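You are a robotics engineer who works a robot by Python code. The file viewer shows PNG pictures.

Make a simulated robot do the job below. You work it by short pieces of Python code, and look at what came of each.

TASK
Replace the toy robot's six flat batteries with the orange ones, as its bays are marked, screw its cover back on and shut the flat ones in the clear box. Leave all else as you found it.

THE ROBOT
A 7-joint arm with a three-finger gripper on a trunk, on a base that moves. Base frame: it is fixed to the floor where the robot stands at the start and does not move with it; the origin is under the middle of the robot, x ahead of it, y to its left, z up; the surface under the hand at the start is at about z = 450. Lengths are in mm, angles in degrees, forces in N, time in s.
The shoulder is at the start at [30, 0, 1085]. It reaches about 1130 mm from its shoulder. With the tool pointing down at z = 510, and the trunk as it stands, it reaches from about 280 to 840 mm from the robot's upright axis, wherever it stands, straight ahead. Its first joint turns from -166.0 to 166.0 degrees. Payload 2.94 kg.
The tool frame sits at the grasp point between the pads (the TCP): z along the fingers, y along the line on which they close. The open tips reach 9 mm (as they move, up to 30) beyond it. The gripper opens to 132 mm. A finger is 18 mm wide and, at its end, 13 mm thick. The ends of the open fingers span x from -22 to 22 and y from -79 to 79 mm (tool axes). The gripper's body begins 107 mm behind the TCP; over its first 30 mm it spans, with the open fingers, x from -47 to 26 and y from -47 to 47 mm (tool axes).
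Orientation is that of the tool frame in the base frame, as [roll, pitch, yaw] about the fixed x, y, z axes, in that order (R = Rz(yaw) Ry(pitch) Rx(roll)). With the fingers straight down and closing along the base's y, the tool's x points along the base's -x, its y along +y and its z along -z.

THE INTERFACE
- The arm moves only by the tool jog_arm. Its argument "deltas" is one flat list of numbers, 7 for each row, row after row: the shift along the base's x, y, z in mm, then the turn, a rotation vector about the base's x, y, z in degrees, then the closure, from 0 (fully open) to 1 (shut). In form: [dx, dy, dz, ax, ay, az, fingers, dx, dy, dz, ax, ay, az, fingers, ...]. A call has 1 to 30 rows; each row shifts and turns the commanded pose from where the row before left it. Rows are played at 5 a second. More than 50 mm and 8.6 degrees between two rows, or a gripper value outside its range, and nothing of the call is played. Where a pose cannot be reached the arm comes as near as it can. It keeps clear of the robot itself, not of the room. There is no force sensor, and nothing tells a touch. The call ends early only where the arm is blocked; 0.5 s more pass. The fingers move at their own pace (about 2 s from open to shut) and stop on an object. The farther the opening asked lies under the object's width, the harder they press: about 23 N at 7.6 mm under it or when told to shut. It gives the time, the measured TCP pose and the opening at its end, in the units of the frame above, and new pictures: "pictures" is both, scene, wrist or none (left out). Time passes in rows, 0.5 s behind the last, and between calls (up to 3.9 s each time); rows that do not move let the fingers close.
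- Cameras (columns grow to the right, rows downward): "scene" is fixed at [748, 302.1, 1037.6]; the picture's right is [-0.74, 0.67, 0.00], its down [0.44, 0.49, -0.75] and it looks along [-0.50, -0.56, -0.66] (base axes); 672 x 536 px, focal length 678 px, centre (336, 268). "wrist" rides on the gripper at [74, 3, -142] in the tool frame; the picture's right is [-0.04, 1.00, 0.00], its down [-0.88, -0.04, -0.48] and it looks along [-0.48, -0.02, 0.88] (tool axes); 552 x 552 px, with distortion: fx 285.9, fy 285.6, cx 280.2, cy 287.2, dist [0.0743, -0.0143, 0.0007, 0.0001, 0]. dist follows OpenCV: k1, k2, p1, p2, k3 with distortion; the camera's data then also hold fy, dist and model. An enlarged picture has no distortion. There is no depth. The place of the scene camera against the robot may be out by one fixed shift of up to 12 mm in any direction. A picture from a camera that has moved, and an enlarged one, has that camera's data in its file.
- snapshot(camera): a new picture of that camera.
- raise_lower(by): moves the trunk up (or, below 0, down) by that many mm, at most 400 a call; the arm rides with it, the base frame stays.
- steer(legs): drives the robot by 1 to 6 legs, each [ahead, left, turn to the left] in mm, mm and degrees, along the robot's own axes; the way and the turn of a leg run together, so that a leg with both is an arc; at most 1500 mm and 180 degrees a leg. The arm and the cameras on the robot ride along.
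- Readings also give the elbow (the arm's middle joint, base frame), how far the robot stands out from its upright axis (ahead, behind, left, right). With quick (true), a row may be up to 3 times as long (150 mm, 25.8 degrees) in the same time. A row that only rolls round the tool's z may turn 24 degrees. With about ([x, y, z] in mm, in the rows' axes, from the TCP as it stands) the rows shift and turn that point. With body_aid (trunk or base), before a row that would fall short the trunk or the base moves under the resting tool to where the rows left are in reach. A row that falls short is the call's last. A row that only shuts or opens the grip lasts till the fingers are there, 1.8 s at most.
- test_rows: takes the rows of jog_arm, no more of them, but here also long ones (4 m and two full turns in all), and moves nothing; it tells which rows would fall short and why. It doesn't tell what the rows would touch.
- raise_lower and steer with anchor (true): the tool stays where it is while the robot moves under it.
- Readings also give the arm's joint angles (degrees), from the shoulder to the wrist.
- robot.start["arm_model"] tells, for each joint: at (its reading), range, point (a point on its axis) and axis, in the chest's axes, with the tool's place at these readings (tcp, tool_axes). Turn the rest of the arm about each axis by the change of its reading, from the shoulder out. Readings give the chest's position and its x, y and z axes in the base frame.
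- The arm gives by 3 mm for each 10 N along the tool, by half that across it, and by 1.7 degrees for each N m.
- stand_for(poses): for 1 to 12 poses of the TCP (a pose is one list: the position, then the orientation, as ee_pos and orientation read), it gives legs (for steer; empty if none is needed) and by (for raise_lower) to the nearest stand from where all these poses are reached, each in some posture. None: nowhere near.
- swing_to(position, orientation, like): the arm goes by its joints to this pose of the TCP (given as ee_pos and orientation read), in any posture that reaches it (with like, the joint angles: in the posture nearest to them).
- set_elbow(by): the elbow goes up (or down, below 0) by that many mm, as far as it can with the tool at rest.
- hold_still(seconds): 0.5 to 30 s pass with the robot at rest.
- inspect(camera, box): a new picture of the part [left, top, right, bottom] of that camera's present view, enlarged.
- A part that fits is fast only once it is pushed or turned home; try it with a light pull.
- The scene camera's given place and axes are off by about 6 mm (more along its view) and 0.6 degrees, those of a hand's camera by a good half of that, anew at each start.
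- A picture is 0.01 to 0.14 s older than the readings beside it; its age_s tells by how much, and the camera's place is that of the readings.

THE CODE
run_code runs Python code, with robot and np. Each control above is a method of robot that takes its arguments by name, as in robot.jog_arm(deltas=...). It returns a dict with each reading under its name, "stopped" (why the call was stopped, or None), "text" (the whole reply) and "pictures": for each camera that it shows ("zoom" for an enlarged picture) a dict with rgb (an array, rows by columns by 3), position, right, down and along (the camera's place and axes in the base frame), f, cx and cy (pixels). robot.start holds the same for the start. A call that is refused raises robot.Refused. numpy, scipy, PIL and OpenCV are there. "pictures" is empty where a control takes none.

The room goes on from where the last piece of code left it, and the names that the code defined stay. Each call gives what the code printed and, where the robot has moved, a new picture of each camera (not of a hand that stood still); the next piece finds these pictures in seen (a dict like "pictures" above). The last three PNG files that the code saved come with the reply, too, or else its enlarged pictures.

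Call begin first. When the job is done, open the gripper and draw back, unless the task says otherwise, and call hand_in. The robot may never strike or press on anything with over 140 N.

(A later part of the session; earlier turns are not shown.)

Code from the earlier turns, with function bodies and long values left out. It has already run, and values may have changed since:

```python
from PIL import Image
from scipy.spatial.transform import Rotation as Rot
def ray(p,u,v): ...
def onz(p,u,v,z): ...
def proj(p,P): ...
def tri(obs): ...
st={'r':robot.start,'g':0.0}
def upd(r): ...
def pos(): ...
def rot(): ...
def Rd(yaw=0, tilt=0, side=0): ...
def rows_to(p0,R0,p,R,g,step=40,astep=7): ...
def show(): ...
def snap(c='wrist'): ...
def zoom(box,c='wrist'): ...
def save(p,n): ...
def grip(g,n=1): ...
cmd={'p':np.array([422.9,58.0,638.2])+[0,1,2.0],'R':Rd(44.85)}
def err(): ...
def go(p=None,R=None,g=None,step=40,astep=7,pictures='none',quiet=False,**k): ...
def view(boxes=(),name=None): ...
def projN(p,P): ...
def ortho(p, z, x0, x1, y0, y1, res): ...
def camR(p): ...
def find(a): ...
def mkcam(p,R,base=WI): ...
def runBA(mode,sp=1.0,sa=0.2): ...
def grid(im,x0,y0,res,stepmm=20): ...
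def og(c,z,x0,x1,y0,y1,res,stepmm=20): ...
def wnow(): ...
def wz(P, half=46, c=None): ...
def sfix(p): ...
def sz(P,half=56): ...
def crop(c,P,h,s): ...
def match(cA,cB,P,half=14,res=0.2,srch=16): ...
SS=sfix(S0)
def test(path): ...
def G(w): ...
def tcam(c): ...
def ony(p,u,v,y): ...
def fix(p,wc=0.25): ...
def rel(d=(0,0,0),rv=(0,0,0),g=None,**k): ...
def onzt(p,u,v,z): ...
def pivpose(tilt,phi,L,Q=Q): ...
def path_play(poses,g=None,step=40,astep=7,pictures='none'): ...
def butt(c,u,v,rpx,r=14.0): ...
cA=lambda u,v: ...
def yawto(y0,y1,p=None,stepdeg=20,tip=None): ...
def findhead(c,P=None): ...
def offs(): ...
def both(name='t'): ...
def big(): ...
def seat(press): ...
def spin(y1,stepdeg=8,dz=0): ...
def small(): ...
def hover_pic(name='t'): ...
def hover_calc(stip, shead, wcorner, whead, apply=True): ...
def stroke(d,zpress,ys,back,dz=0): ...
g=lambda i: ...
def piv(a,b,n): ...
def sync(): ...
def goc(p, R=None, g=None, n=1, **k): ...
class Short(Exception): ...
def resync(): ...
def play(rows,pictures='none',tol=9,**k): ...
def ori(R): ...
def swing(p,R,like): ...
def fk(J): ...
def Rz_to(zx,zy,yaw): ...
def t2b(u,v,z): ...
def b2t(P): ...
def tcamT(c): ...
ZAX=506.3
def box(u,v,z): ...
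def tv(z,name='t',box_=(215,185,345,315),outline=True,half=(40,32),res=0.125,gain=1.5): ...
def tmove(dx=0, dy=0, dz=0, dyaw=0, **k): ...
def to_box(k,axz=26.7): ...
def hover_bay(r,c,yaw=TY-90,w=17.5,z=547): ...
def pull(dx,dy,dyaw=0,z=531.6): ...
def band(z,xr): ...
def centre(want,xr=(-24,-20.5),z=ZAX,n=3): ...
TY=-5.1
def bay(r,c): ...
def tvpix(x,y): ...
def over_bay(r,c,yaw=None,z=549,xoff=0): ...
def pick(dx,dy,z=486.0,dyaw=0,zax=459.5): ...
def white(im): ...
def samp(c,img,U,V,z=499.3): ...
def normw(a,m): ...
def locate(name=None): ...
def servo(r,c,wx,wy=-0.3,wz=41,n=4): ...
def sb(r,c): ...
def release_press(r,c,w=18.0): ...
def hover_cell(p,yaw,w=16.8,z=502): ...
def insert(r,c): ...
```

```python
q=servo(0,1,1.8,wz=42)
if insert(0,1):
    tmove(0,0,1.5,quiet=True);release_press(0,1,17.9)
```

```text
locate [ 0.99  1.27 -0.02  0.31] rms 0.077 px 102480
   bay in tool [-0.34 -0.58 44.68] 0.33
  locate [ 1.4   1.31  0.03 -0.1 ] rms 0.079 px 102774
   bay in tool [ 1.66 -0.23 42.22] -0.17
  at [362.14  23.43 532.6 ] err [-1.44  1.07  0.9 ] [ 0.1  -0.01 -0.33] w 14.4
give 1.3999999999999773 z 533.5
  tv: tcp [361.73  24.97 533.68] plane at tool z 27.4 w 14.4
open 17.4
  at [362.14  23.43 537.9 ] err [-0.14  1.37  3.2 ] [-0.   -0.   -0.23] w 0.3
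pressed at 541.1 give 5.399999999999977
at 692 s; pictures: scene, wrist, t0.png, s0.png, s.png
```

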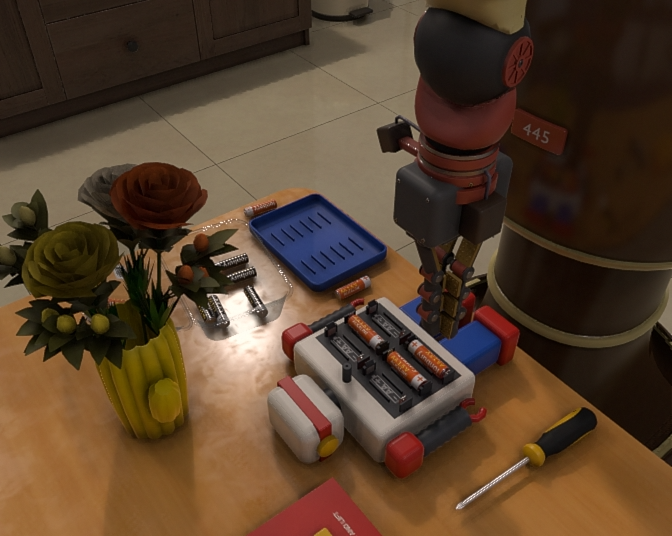

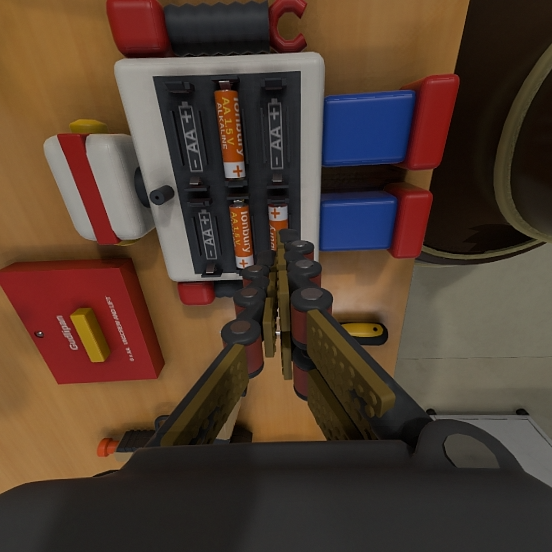

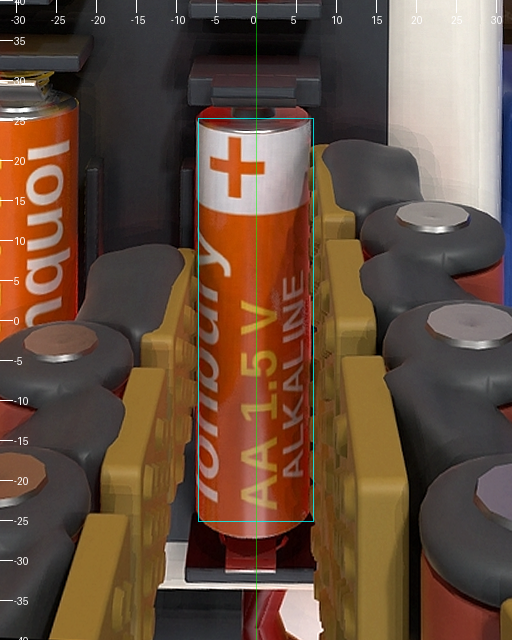

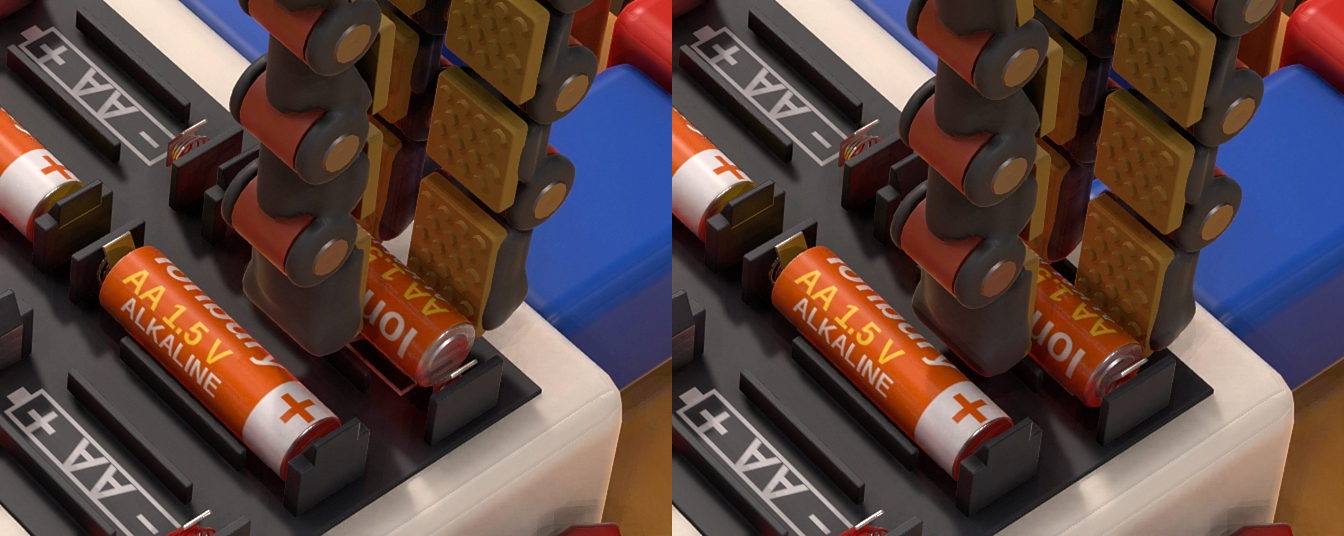

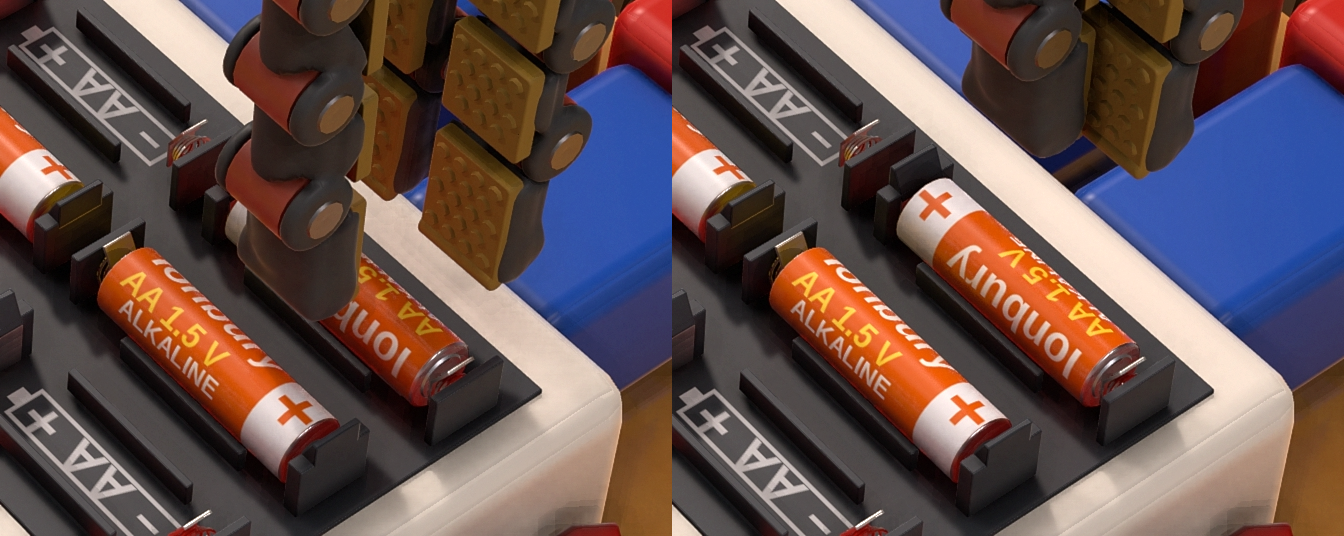

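```python
hover_cell([307.5,-149.5],-5.7,z=504);tv(457,half=(40,40),box_=(195,165,365,335));save(sz([307,-155,462]),'s')
```

```text
goc [ 307.5 -149.5  504. ] read-tgt [-0.4  0.6  0.9] rot err [ 0.01  0.1  -0.1 ] w 16.6
[28.5, 37.4, 61.2, 92.5, 0.0, -11.2, -22.7]
  tv: tcp [ 308.24 -149.89  506.91] plane at tool z 49.9 w 16.6
at 699 s; pictures: scene, wrist, t.png, s.png
```

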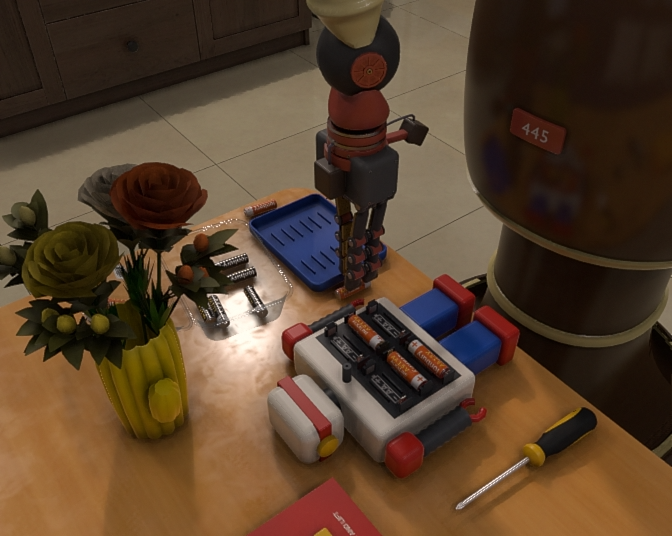

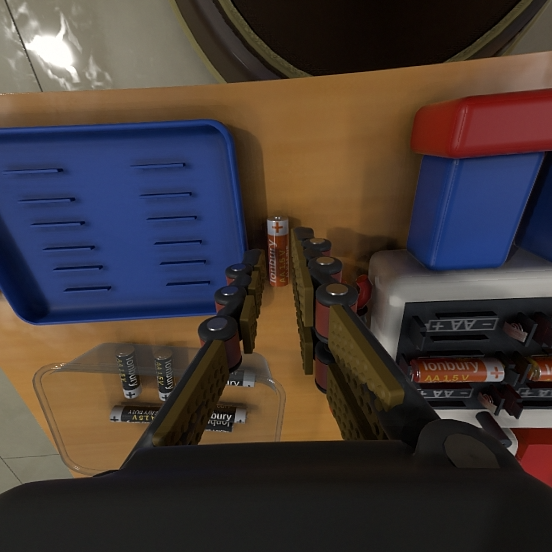

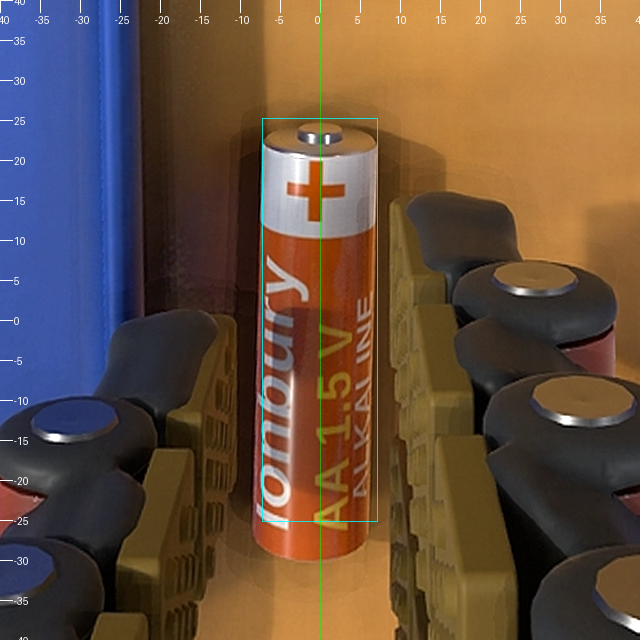

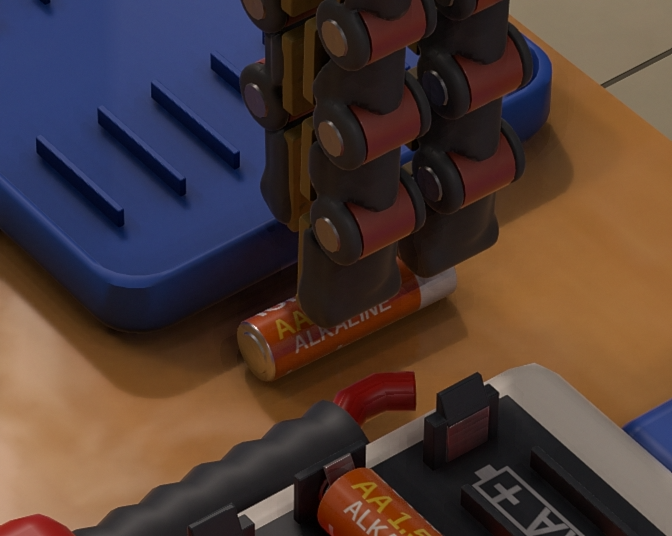

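```python
if pick(-1.5,0,z=483.3,dyaw=-1.0,zax=457):
    over_bay(2,1,yaw=TY+90,z=551);print(locate('o1')(2,1))
```

```text
at [ 310.51 -150.93  484.58] err [-1.41  1.03 -1.18] [ 0.11  0.09 -0.1 ] w 16.6
  tv: tcp [ 310.28 -149.15  483.29] plane at tool z 26.3 w 16.6
w 14.3 at 483.5
  at [ 310.51 -150.93  526.58] err [-2.81  1.73  0.52] [-0.23 -0.27 -0.1 ] w 14.3
  tv: tcp [ 309.33 -150.01  526.59] plane at tool z 26.0 w 14.3
held 14.3
  goc [418.88  15.82 551.  ] read-tgt [-2.28  0.18 -0.1 ] rot err [ 0.3  -0.03 -0.2 ] w 14.3
[-2.0, 33.1, 55.8, 91.7, -19.6, -0.8, -63.0]
  locate [-0.58  1.88 -0.18 -0.13] rms 0.079 px 84838
(array([-2.62, -0.5 , 45.59]), np.float64(-0.03755277115767468))
at 713 s; pictures: scene, wrist, t0.png, o1.png
```

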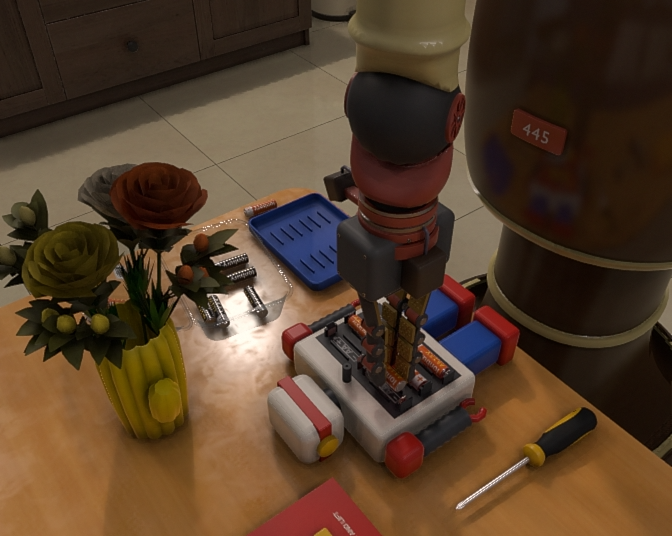

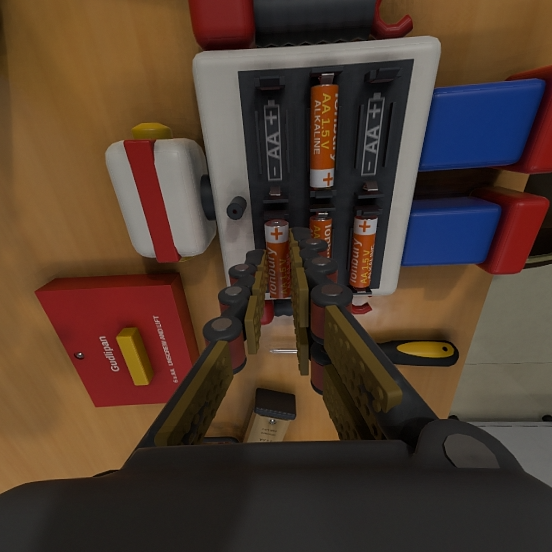

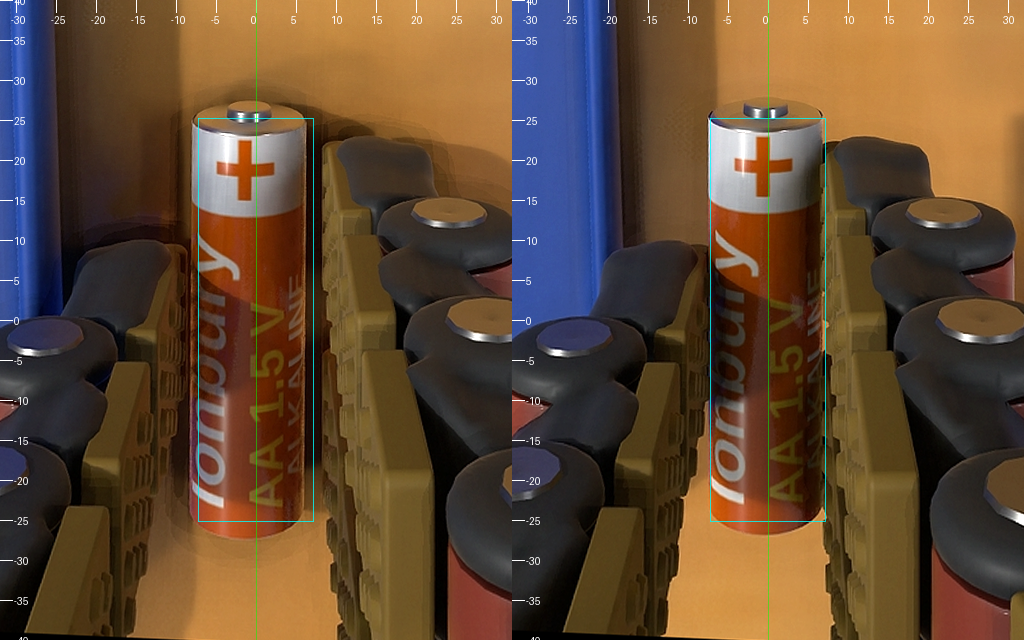

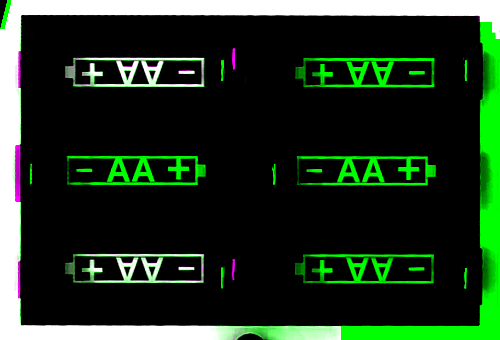

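```python
q=servo(2,1,2.0,wz=42)
if insert(2,1):
    tmove(0,0,1.5,quiet=True);release_press(2,1,17.9)
    hover_cell([290.5,-369],-11,z=504);tv(457,half=(40,40),box_=(195,165,365,335))
```

```text
locate [-0.57  1.88 -0.18 -0.13] rms 0.079 px 84838
   bay in tool [-2.61 -0.51 45.59] -0.04
  locate [ 0.25  2.   -0.18 -0.64] rms 0.081 px 81694
   bay in tool [ 1.85  0.04 41.92] -0.06
  at [419.98  18.19 534.53] err [-1.58  2.11 -0.73] [ 0.2  -0.02 -0.2 ] w 14.3
give 0.09999999999990905 z 533.8
  tv: tcp [419.23  19.95 534.8 ] plane at tool z 28.5 w 14.3
open 18.0
  at [419.98  18.19 538.93] err [-0.88  1.01  1.57] [-0.08  0.21 -0.3 ] w 0.0
pressed at 540.5 give 2.1000000000000227
  goc [ 290.5 -369.   504. ] read-tgt [-0.4  1.  -1. ] rot err [-0.06  0.22 -0.1 ] w 16.8
[54.7, 44.9, 47.3, 84.2, -3.1, 3.5, -40.5]
  tv: tcp [ 291.18 -368.59  503.67] plane at tool z 46.7 w 16.8
at 732 s; pictures: scene, wrist, s0.png, s.png, t.png
```

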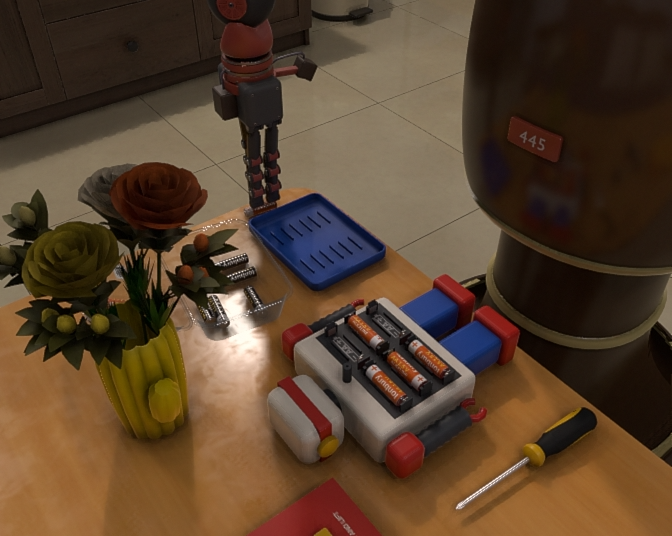

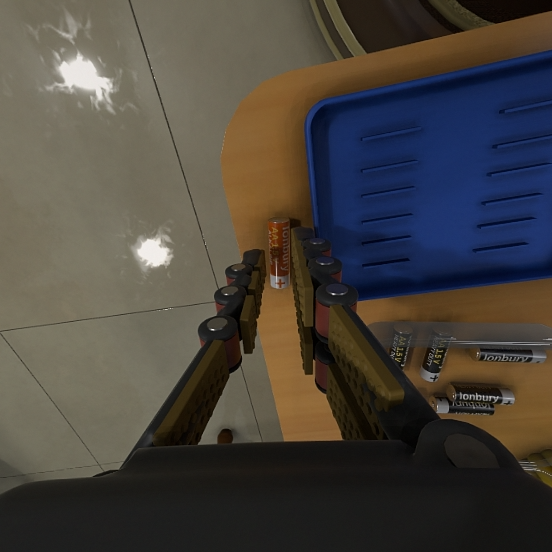

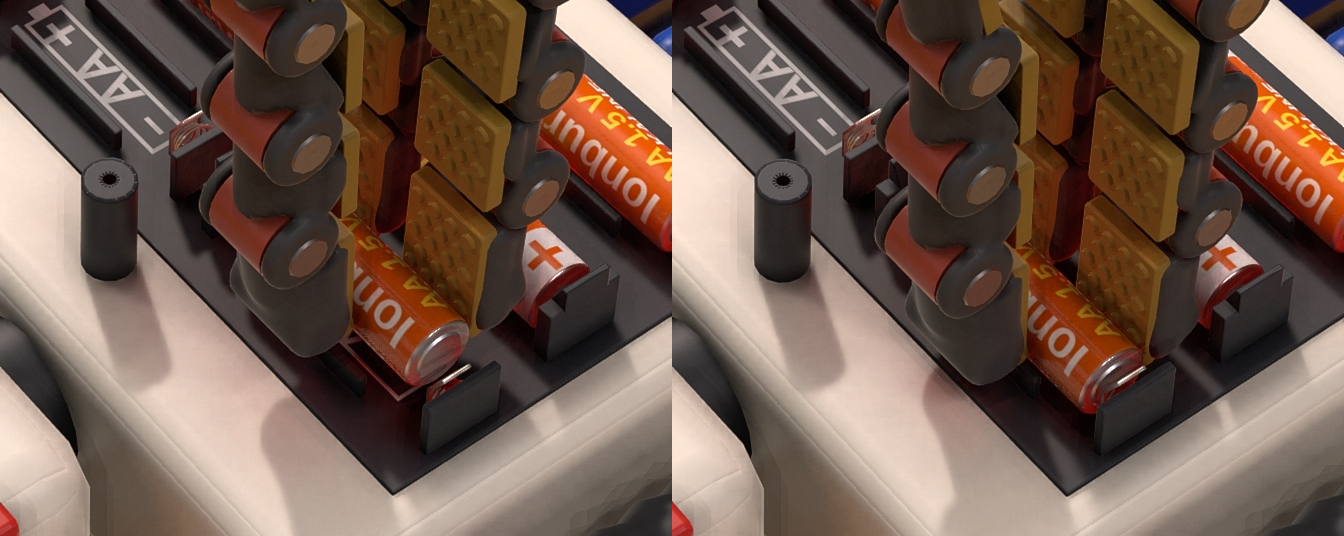

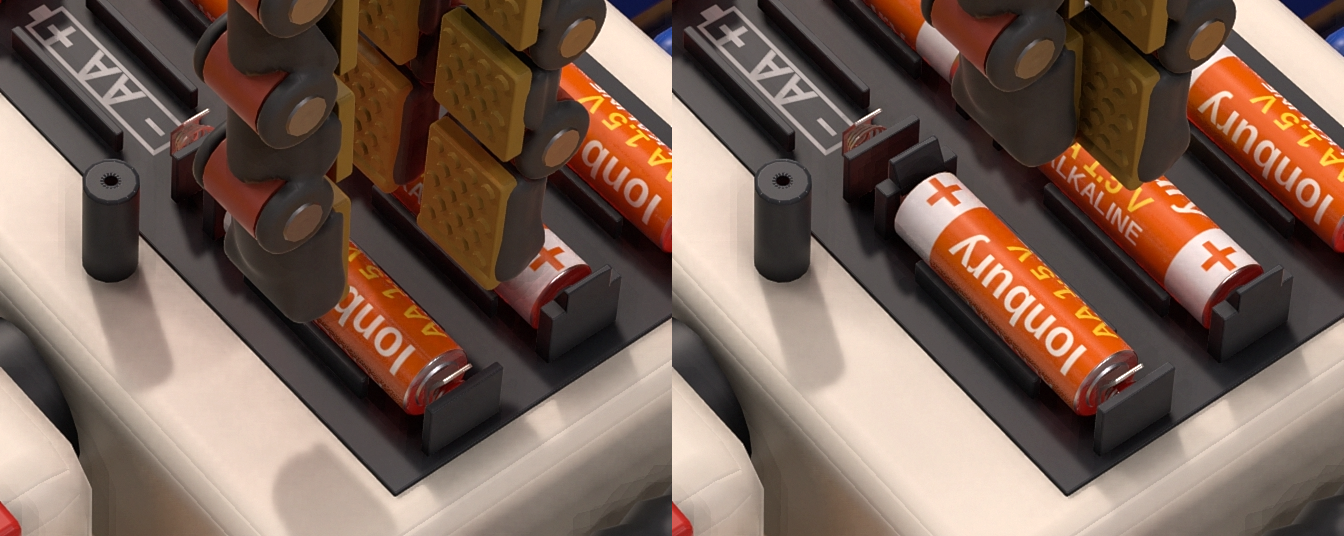

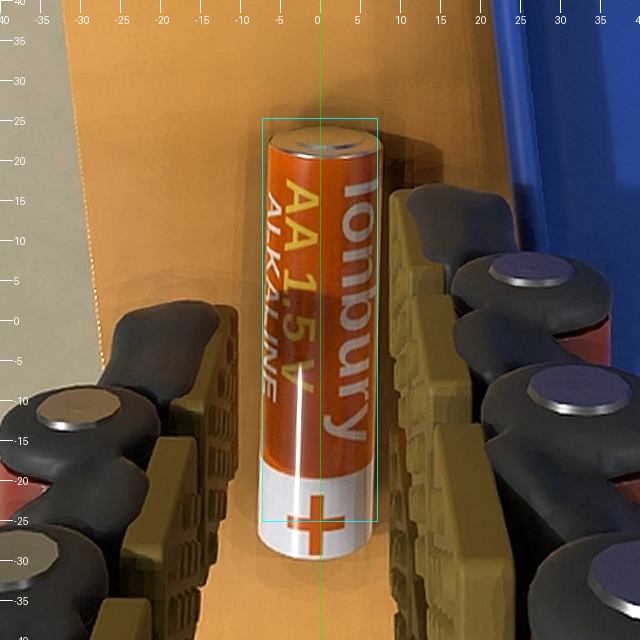

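```python
if pick(-2.5,0,z=483.3,dyaw=-1.2,zax=457):
    over_bay(0,0,yaw=TY-90,z=551);print(locate('o1')(0,0))
```

```text
at [ 293.99 -369.88  484.72] err [-2.39  2.78  0.08] [-0.31 -0.03 -0.3 ] w 16.8
  tv: tcp [ 292.76 -369.38  485.05] plane at tool z 28.0 w 16.8
w 13.9 at 483.2
  at [ 293.99 -369.88  526.72] err [-2.19  1.88 -0.82] [-0.29  0.06 -0.2 ] w 13.9
  tv: tcp [ 293.36 -369.12  526.  ] plane at tool z 26.6 w 13.9
held 13.9
  goc [354.32 -48.3  551.  ] read-tgt [-0.92  0.1  -0.1 ] rot err [-0.1   0.01 -0.3 ] w 14.0
[8.5, 16.2, 78.8, 84.8, 38.0, 0.0, 48.9]
  locate [-1.36  1.82  0.06  0.49] rms 0.094 px 67219
(array([ 0.84, -0.2 , 45.15]), np.float64(0.3314444675234244))
at 746 s; pictures: scene, wrist, t0.png, o1.png
```

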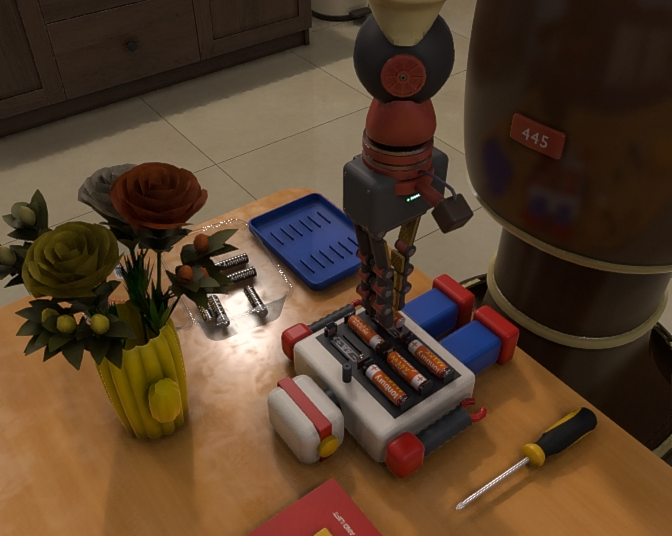

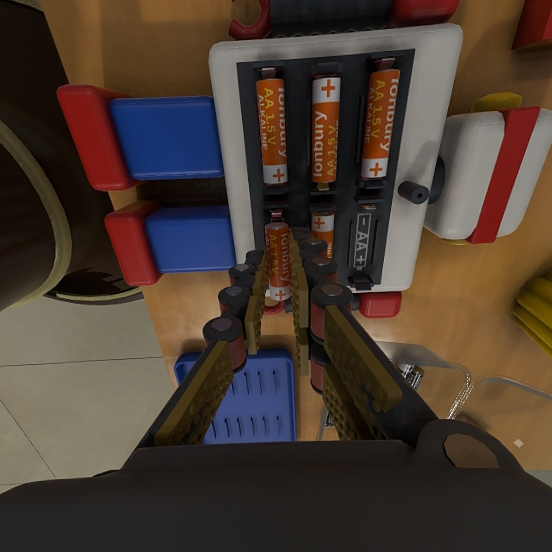

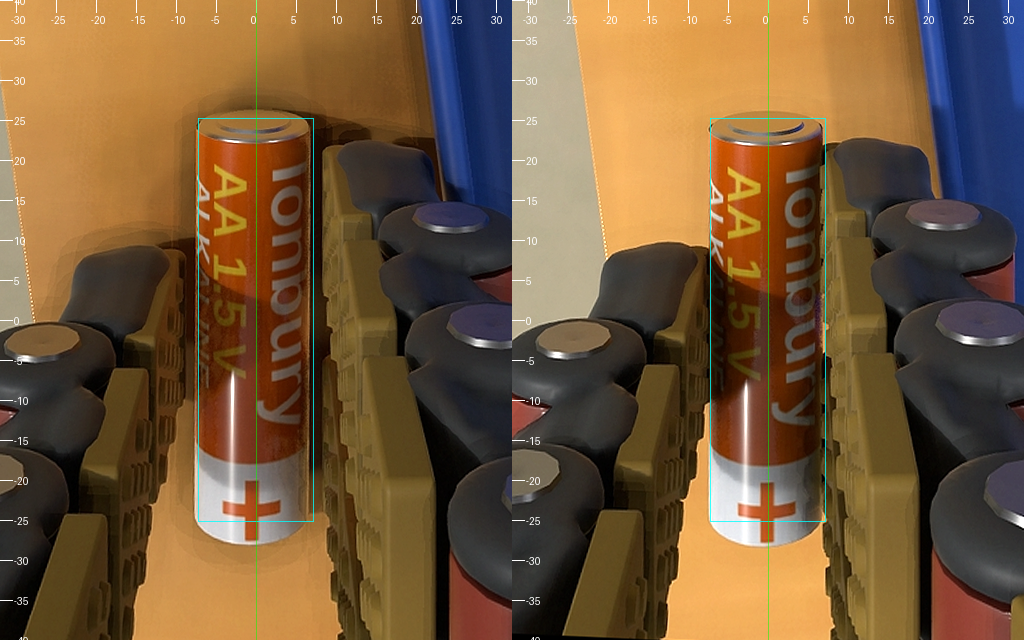

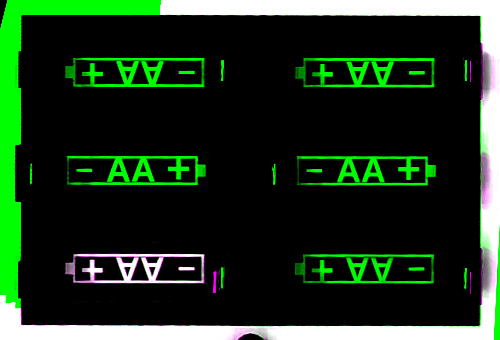

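```python
q=servo(0,0,-1.6,wz=42)
if insert(0,0):
    tmove(0,0,1.5,quiet=True);release_press(0,0,17.9)
```

```text
locate [-1.36  1.81  0.06  0.48] rms 0.094 px 67219
   bay in tool [ 0.83 -0.2  45.16] 0.33
  locate [0.43 0.14 0.06 0.61] rms 0.059 px 66026
   bay in tool [-0.92  0.14 41.75] -0.17
  locate [-0.72  1.13  0.12  0.87] rms 0.055 px 64930
   bay in tool [-1.31 -1.13 41.72] -0.16
  locate [-0.13  1.06  0.02 -0.27] rms 0.055 px 64946
   bay in tool [-1.39 -0.42 42.31] -0.16
  at [356.03 -46.82 531.83] err [-1.33  1.22  3.07] [-0.08  0.21 -0.13] w 14.0
give 4.099999999999909 z 534.9
  tv: tcp [353.94 -45.63 535.58] plane at tool z 29.3 w 14.0
open 17.9
  at [356.03 -46.82 538.93] err [-0.63  2.52  2.77] [-0.19  0.12 -0.23] w 0.2
pressed at 541.7 give 3.6000000000000227
at 760 s; pictures: scene, wrist, t0.png, s0.png, s.png
```

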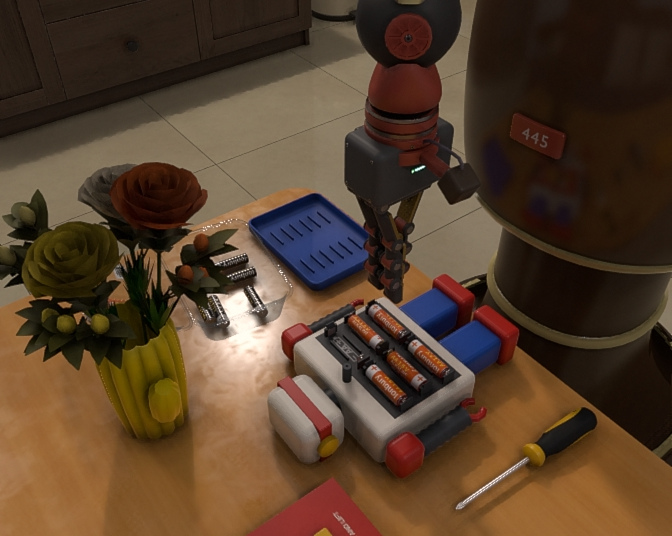

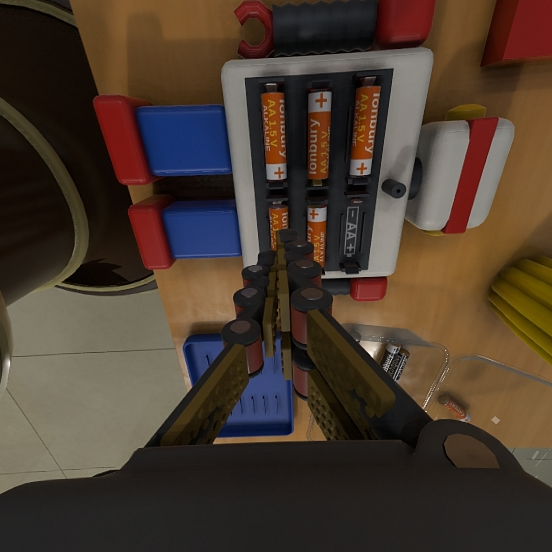

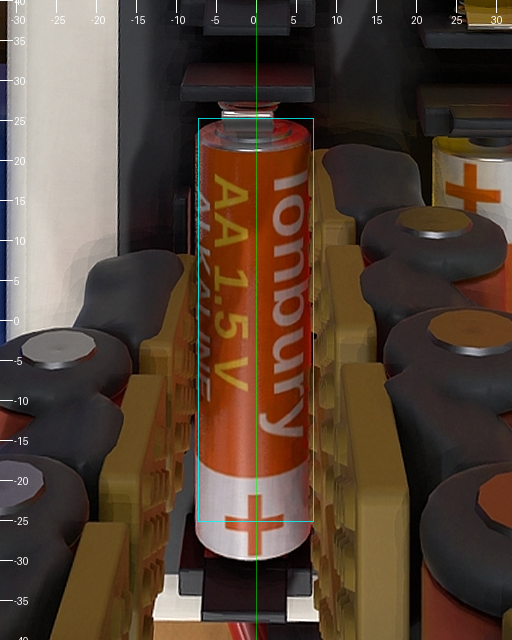

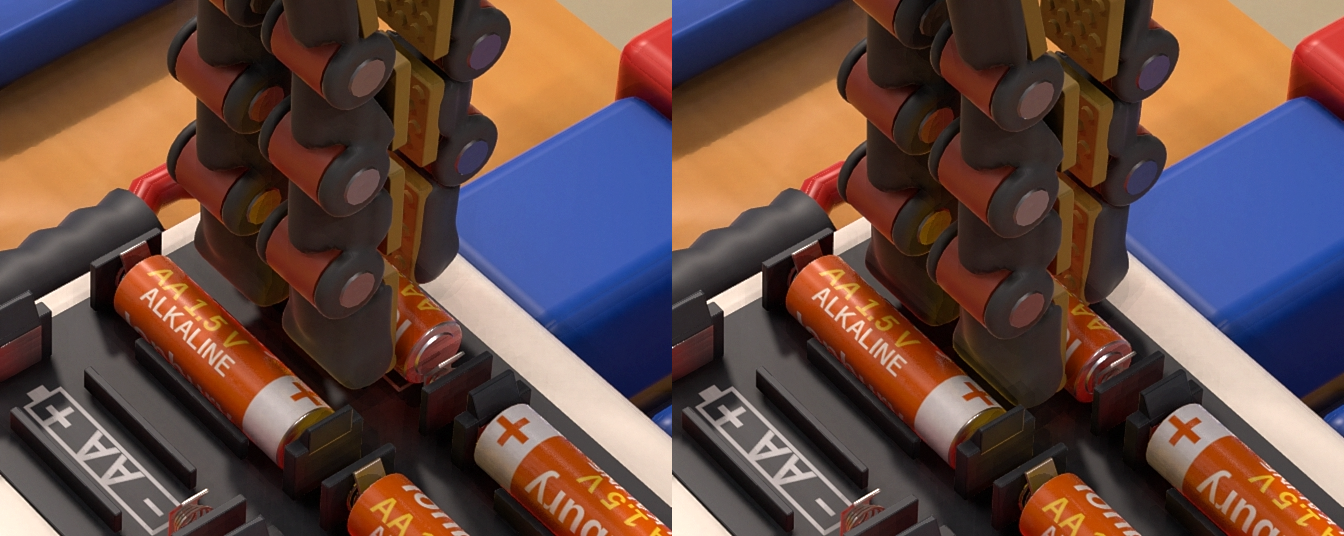

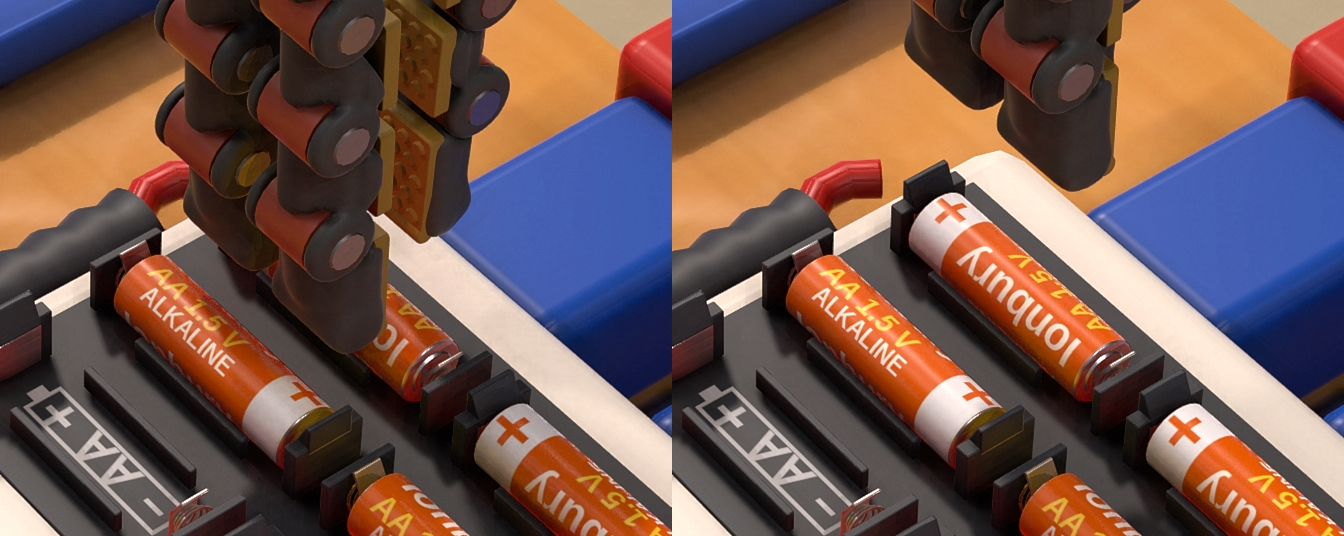

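```python
go([400,-200,610],Rd(-45),g=G(100));go([470,-370,620],Rd(0));upd(robot.hold_still(seconds=0.7));L1=wnow();L1z=fix(zoom([200,170,420,390]))
go([530,-450,620],Rd(70));go([540,-450,580],Rd(75,-25));upd(robot.hold_still(seconds=0.7));show();L2=wnow();L2z=fix(zoom([140,110,420,390]))
save(Image.fromarray(np.hstack([L1z['rgb'],L2z['rgb']])).resize((1656,828),Image.BICUBIC).__array__(),'t')
```

```text
at [ 400. -200.  610.] err [-1.5  2.4 -1.8] [-0.   -0.14 -0.2 ] w 100.0
  at [ 470. -370.  620.] err [ 0.2  2.4 -1.5] [ 0.1 -0.5 -0.4] w 100.0
  at [ 530. -450.  620.] err [-0.   2.  -1.8] [ 0.42  0.27 -0.3 ] w 100.0
  at [ 540. -450.  580.] err [-0.9  1.7 -1. ] [0.41 0.36 0.21] w 100.0
t 770.2 pos [538.9, -448.7, 579.3] ori [179.6, 25.2, -105.3] w 100.0 J [49.4, 72.1, 12.6, 56.1, 24.7, 56.7, -141.2]
Traceback (most recent call last):
  File "code93", line 4, in <module>
    save(Image.fromarray(np.hstack([L1z['rgb'],L2z['rgb']])).resize((1656,828),Image.BICUBIC).__array__(),'t')
         ^^^^^^^^^^^^^^^^^^^^^^^^^^^^^^^^^^^^^^^^^^^^^^^^^^^^^^^^^^^^^^^^^^^^^^^^^^^^^^^^^^^^^^^^^^^^^^
AttributeError: 'Image' object has no attribute '__array__'
at 770 s; pictures: scene, wrist, 1044_zoom.png, 1049_zoom.png
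```

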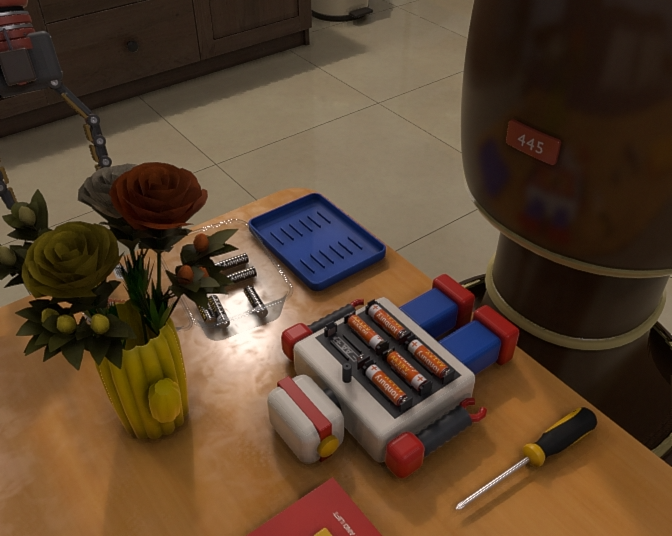

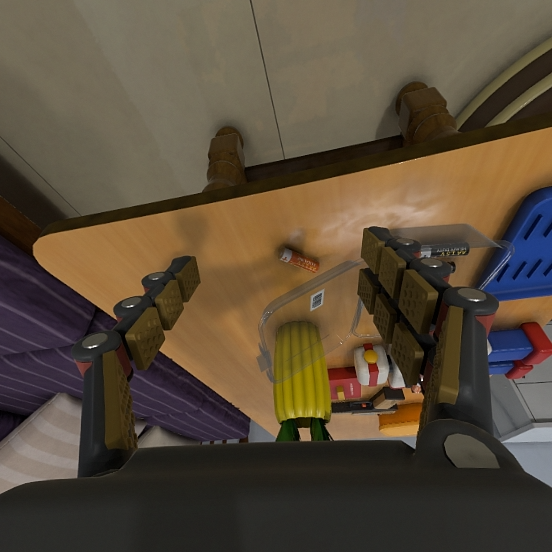

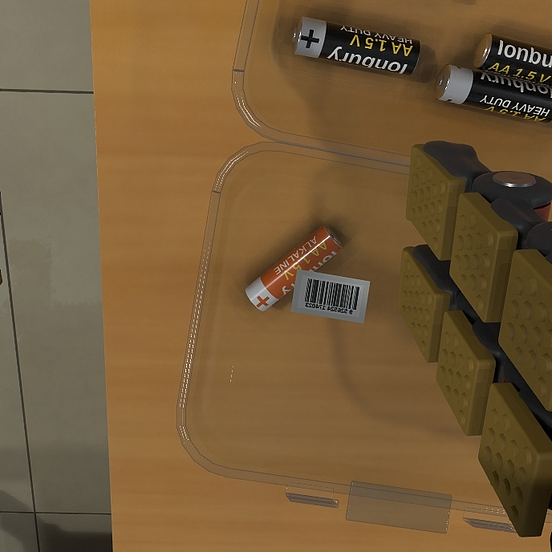

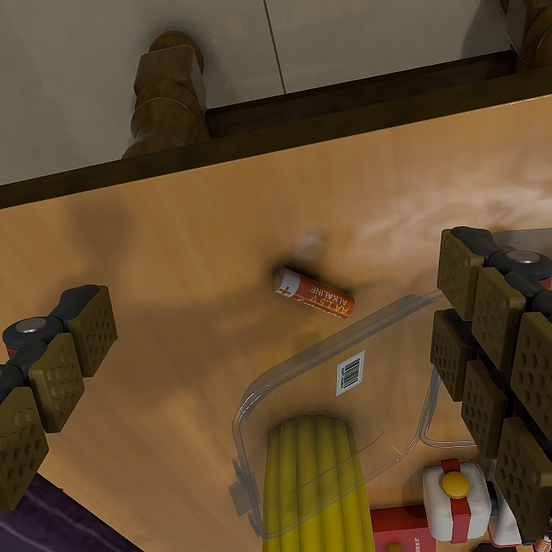

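```python
print('+mark',tri([(L1z,263,299),(L2z,287,292)]));print('label',tri([(L1z,330,296),(L2z,350,374)]))
print('tab',tri([(L1z,398,507),(L2z,243,492)]));print('tab corner',tri([(L1z,347,520),(L2z,229,487)]))
for n,c,a,b in [('L1',L1z,(254,303),(335,235)),('L2',L2z,(279,278),(352,309))]:
    print(n,onz(c,*a,457.2),onz(c,*b,457.2))
print('lid corner',tri([(L1z,190,458),(L2z,238,410)]))
save(np.hstack([og(L1z,495,440,660,-420,-220,0.33),og(L2,495,440,660,-420,-220,0.33)]),'o1')
```

```text
+mark (array([ 562.86, -341.31,  464.86]), [1.22, 1.22])
label (array([ 536.94, -317.91,  510.8 ]), [0.93, 0.93])
tab (array([ 604.01, -297.64,  558.57]), [0.83, 0.83])
tab corner (array([ 603.96, -318.08,  563.93]), [0.73, 0.73])
L1 [ 567.75 -345.49  457.2 ] [ 534.02 -307.56  457.2 ]
L2 [ 567.15 -344.78  457.2 ] [ 533.64 -305.    457.2 ]
lid corner (array([ 577.42, -375.66,  556.3 ]), [1.12, 1.12])
at 770 s; pictures: o1.png
```

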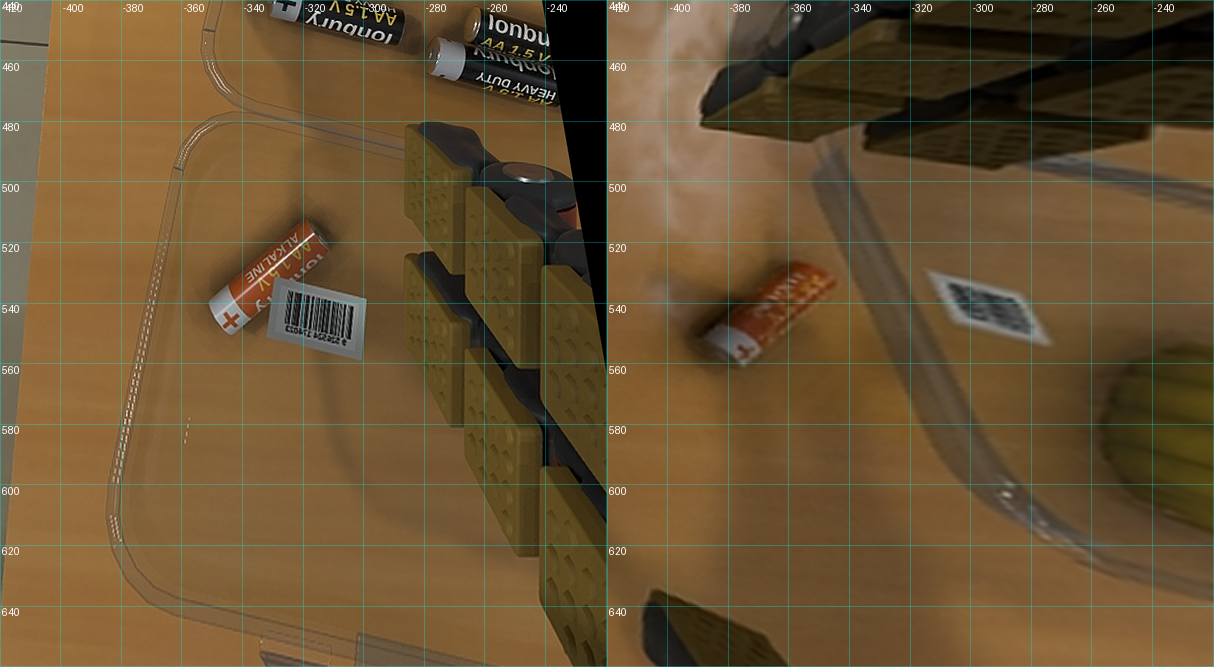

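```python
HG=np.array([476.3,-345.,0]) # a point of the hinge line, from the rectified view
hd=np.array([491.5-476.3,-286+345.,0]);hd/=np.linalg.norm(hd);print(np.degrees(np.arctan2(hd[0],hd[1])))
BOXC=np.array([433.5,-256.5,0]);RB=Rot.from_euler('z',-15.5,degrees=True);print(RB.inv().apply(HG-BOXC),RB.inv().apply(np.array([577.4,-375.7,556])-BOXC),RB.inv().apply(np.array([604,-297.6,558])-BOXC))
RP=Rd(-105.5,62)
def lidpose(phi,d,r=85,out=0):
    f=np.radians(phi);C=box(64+r*np.cos(f)+d*np.sin(f),-86,495+r*np.sin(f)-d*np.cos(f))
    return C-RP.apply([0,0,2+out]),RP
path=[([520,-470,640],Rd(60)),([500,-470,640],Rd(-20)),([520,-480,630],Rd(-105.5)),([540,-470,600],Rd(-105.5,35)),lidpose(30,46,out=60),lidpose(30,46),lidpose(60,32),lidpose(88,28)]
test(path)
```

```text
14.446795370936146
[ 64.89 -73.84   0.  ] [170.52 -76.41 556.  ] [175.28   5.96 558.  ]
10 would fall short: row 7, 8 (row 7: the arm is stretched; short by 31.0 mm and 10.0 degrees; another posture of the arm reaches the last pose; with body_aid the robot looks for a place from which the rows are in reach)
at 770 s; pictures: scene, wrist
```

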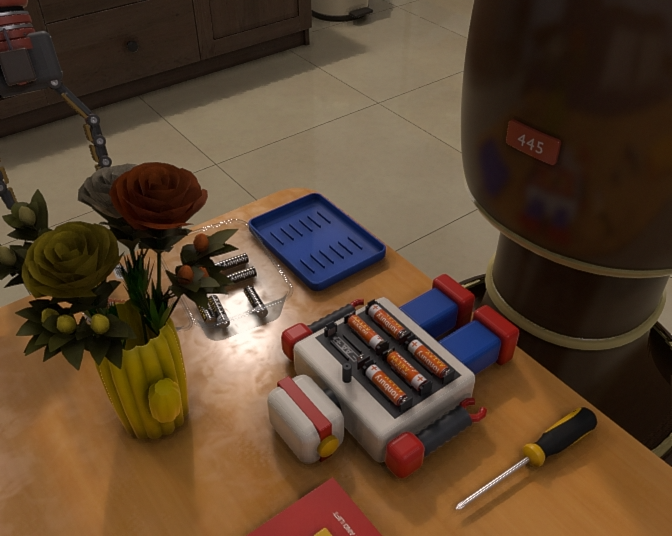

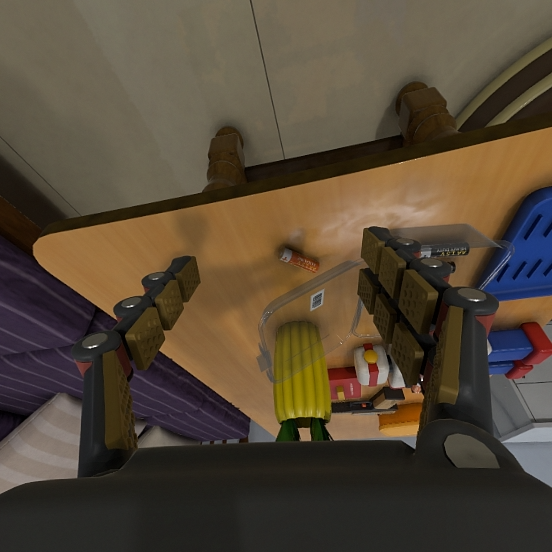

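```python
for uv in [(465,130),(470,190),(480,208),(500,240),(487,285)]:
    o,d=ray(SS,*uv);t=-(o[:2]@d[:2])/(d[:2]@d[:2]);q=o+t*d;print(uv,round(np.hypot(*q[:2])),round(q[2]))
print(st['r']['trunk travel left (down, up)'],st['r']['chest position'])
go([520,-470,740],Rd(60),g=1.0)
upd(robot.raise_lower(by=-100));cmd['p']=cmd['p']+[0,0,-100];show();print(err(),st['r']['chest position'])
test(path[1:])
```

```text
(465, 130) 190 609
(470, 190) 172 515
(480, 208) 154 485
(500, 240) 118 430
(487, 285) 124 340
[-136.0, 404.0] [4.7, -3.2, 1070.3]
  at [ 520. -470.  740.] err [-1.5  0.2  1.1] [ 0.52 -0.3  -0.5 ] w 0.3
t 773.9 pos [520.1, -469.5, 641.7] ori [180.0, 0.6, -120.5] w 0.3 J [44.0, 44.8, 17.2, 77.7, 0.7, 40.3, -104.1]
(array([0.1, 0.5, 1.7]), array([ 0.52, -0.3 , -0.5 ])) [3.2, -3.5, 972.0]
9 every row is in reach
at 774 s; pictures: scene, wrist
```

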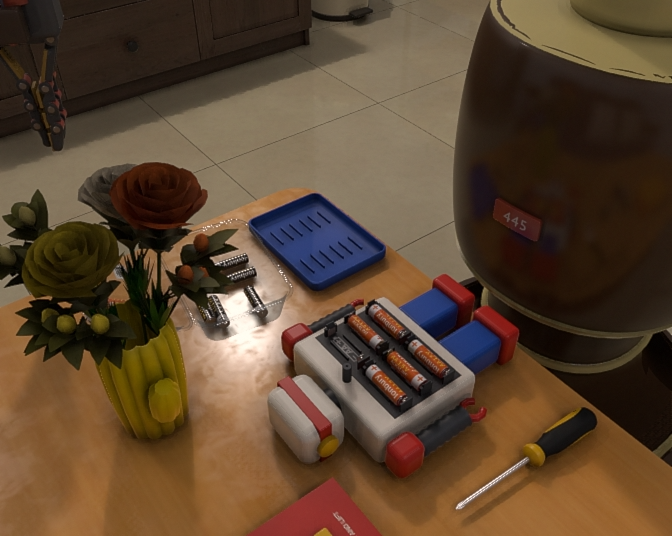

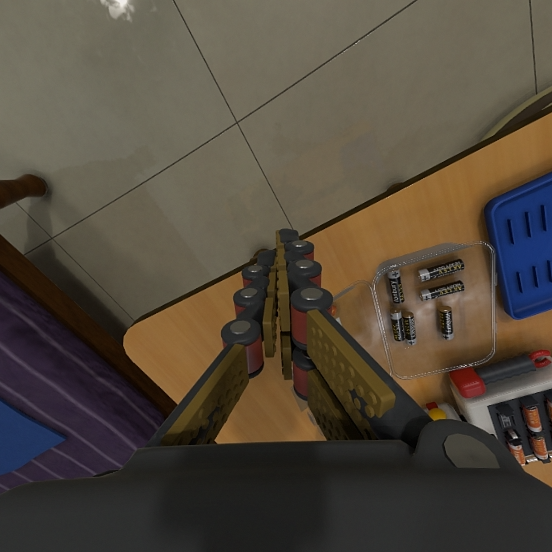

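```python
for q in path[1:5]: go(*q)
upd(robot.hold_still(seconds=0.7));show();L3=wnow();L3z=fix(zoom([150,60,450,360]));save(L3z,'t')
```

```text
at [ 500. -470.  640.] err [-0.5  1.5  0.1] [ 0.06 -0.13 -0.3 ] w 0.3
  at [ 520. -480.  630.] err [ 0.2 -0.4 -1.7] [-0.29  0.08 -0.7 ] w 0.3
  at [ 540. -470.  600.] err [-1.2  0.3 -0.1] [-0.05  0.18 -0.39] w 0.3
  at [ 550.66 -435.05  526.77] err [-0.06 -2.25 -2.37] [-0.36  0.55 -0.01] w 0.3
t 783.7 pos [550.3, -437.1, 524.1] ori [-179.3, -61.8, 73.4] w 0.3 J [55.6, 104.6, -4.2, 20.9, 44.2, 103.6, 42.5]
at 784 s; pictures: scene, wrist, t.png
```

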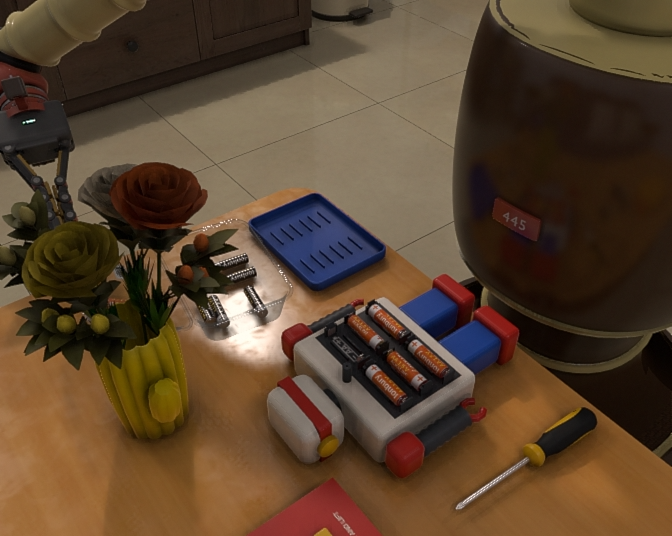

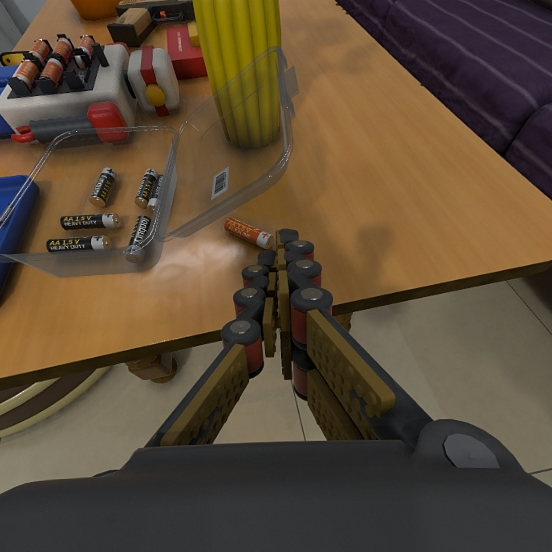

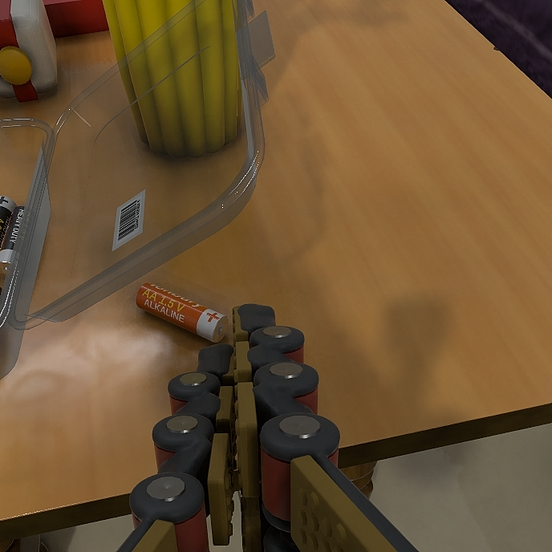

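```python
go(*lidpose(30,38,out=60),step=10);go(*lidpose(30,38),step=10)
path_play([lidpose(f,d) for f,d in zip(np.linspace(32,62,11),np.linspace(37,32,11))]);i1=snap()['rgb']
path_play([lidpose(f,33) for f in (58,54,50,46)]);upd(robot.hold_still(seconds=1.0));i2=snap()['rgb']
save(np.hstack([i1,i2]),'t')
```

```text
at [ 546.8  -433.98  533.7 ] err [-1.3  -0.92 -2.3 ] [ 0.08  0.27 -0.17] w 0.3
  at [ 560.96 -382.93  505.53] err [-1.46  1.33 -2.23] [ 0.01  0.39 -0.29] w 0.3
  at [ 537.4  -376.39  555.97] err [-1.8  -0.31  0.23] [-0.01  0.34 -0.48] w 0.3
  at [ 551.49 -380.3   534.16] err [-1.19  1.   -0.86] [ 0.01  0.39 -0.39] w 0.3
at 792 s; pictures: scene, wrist, t.png
```

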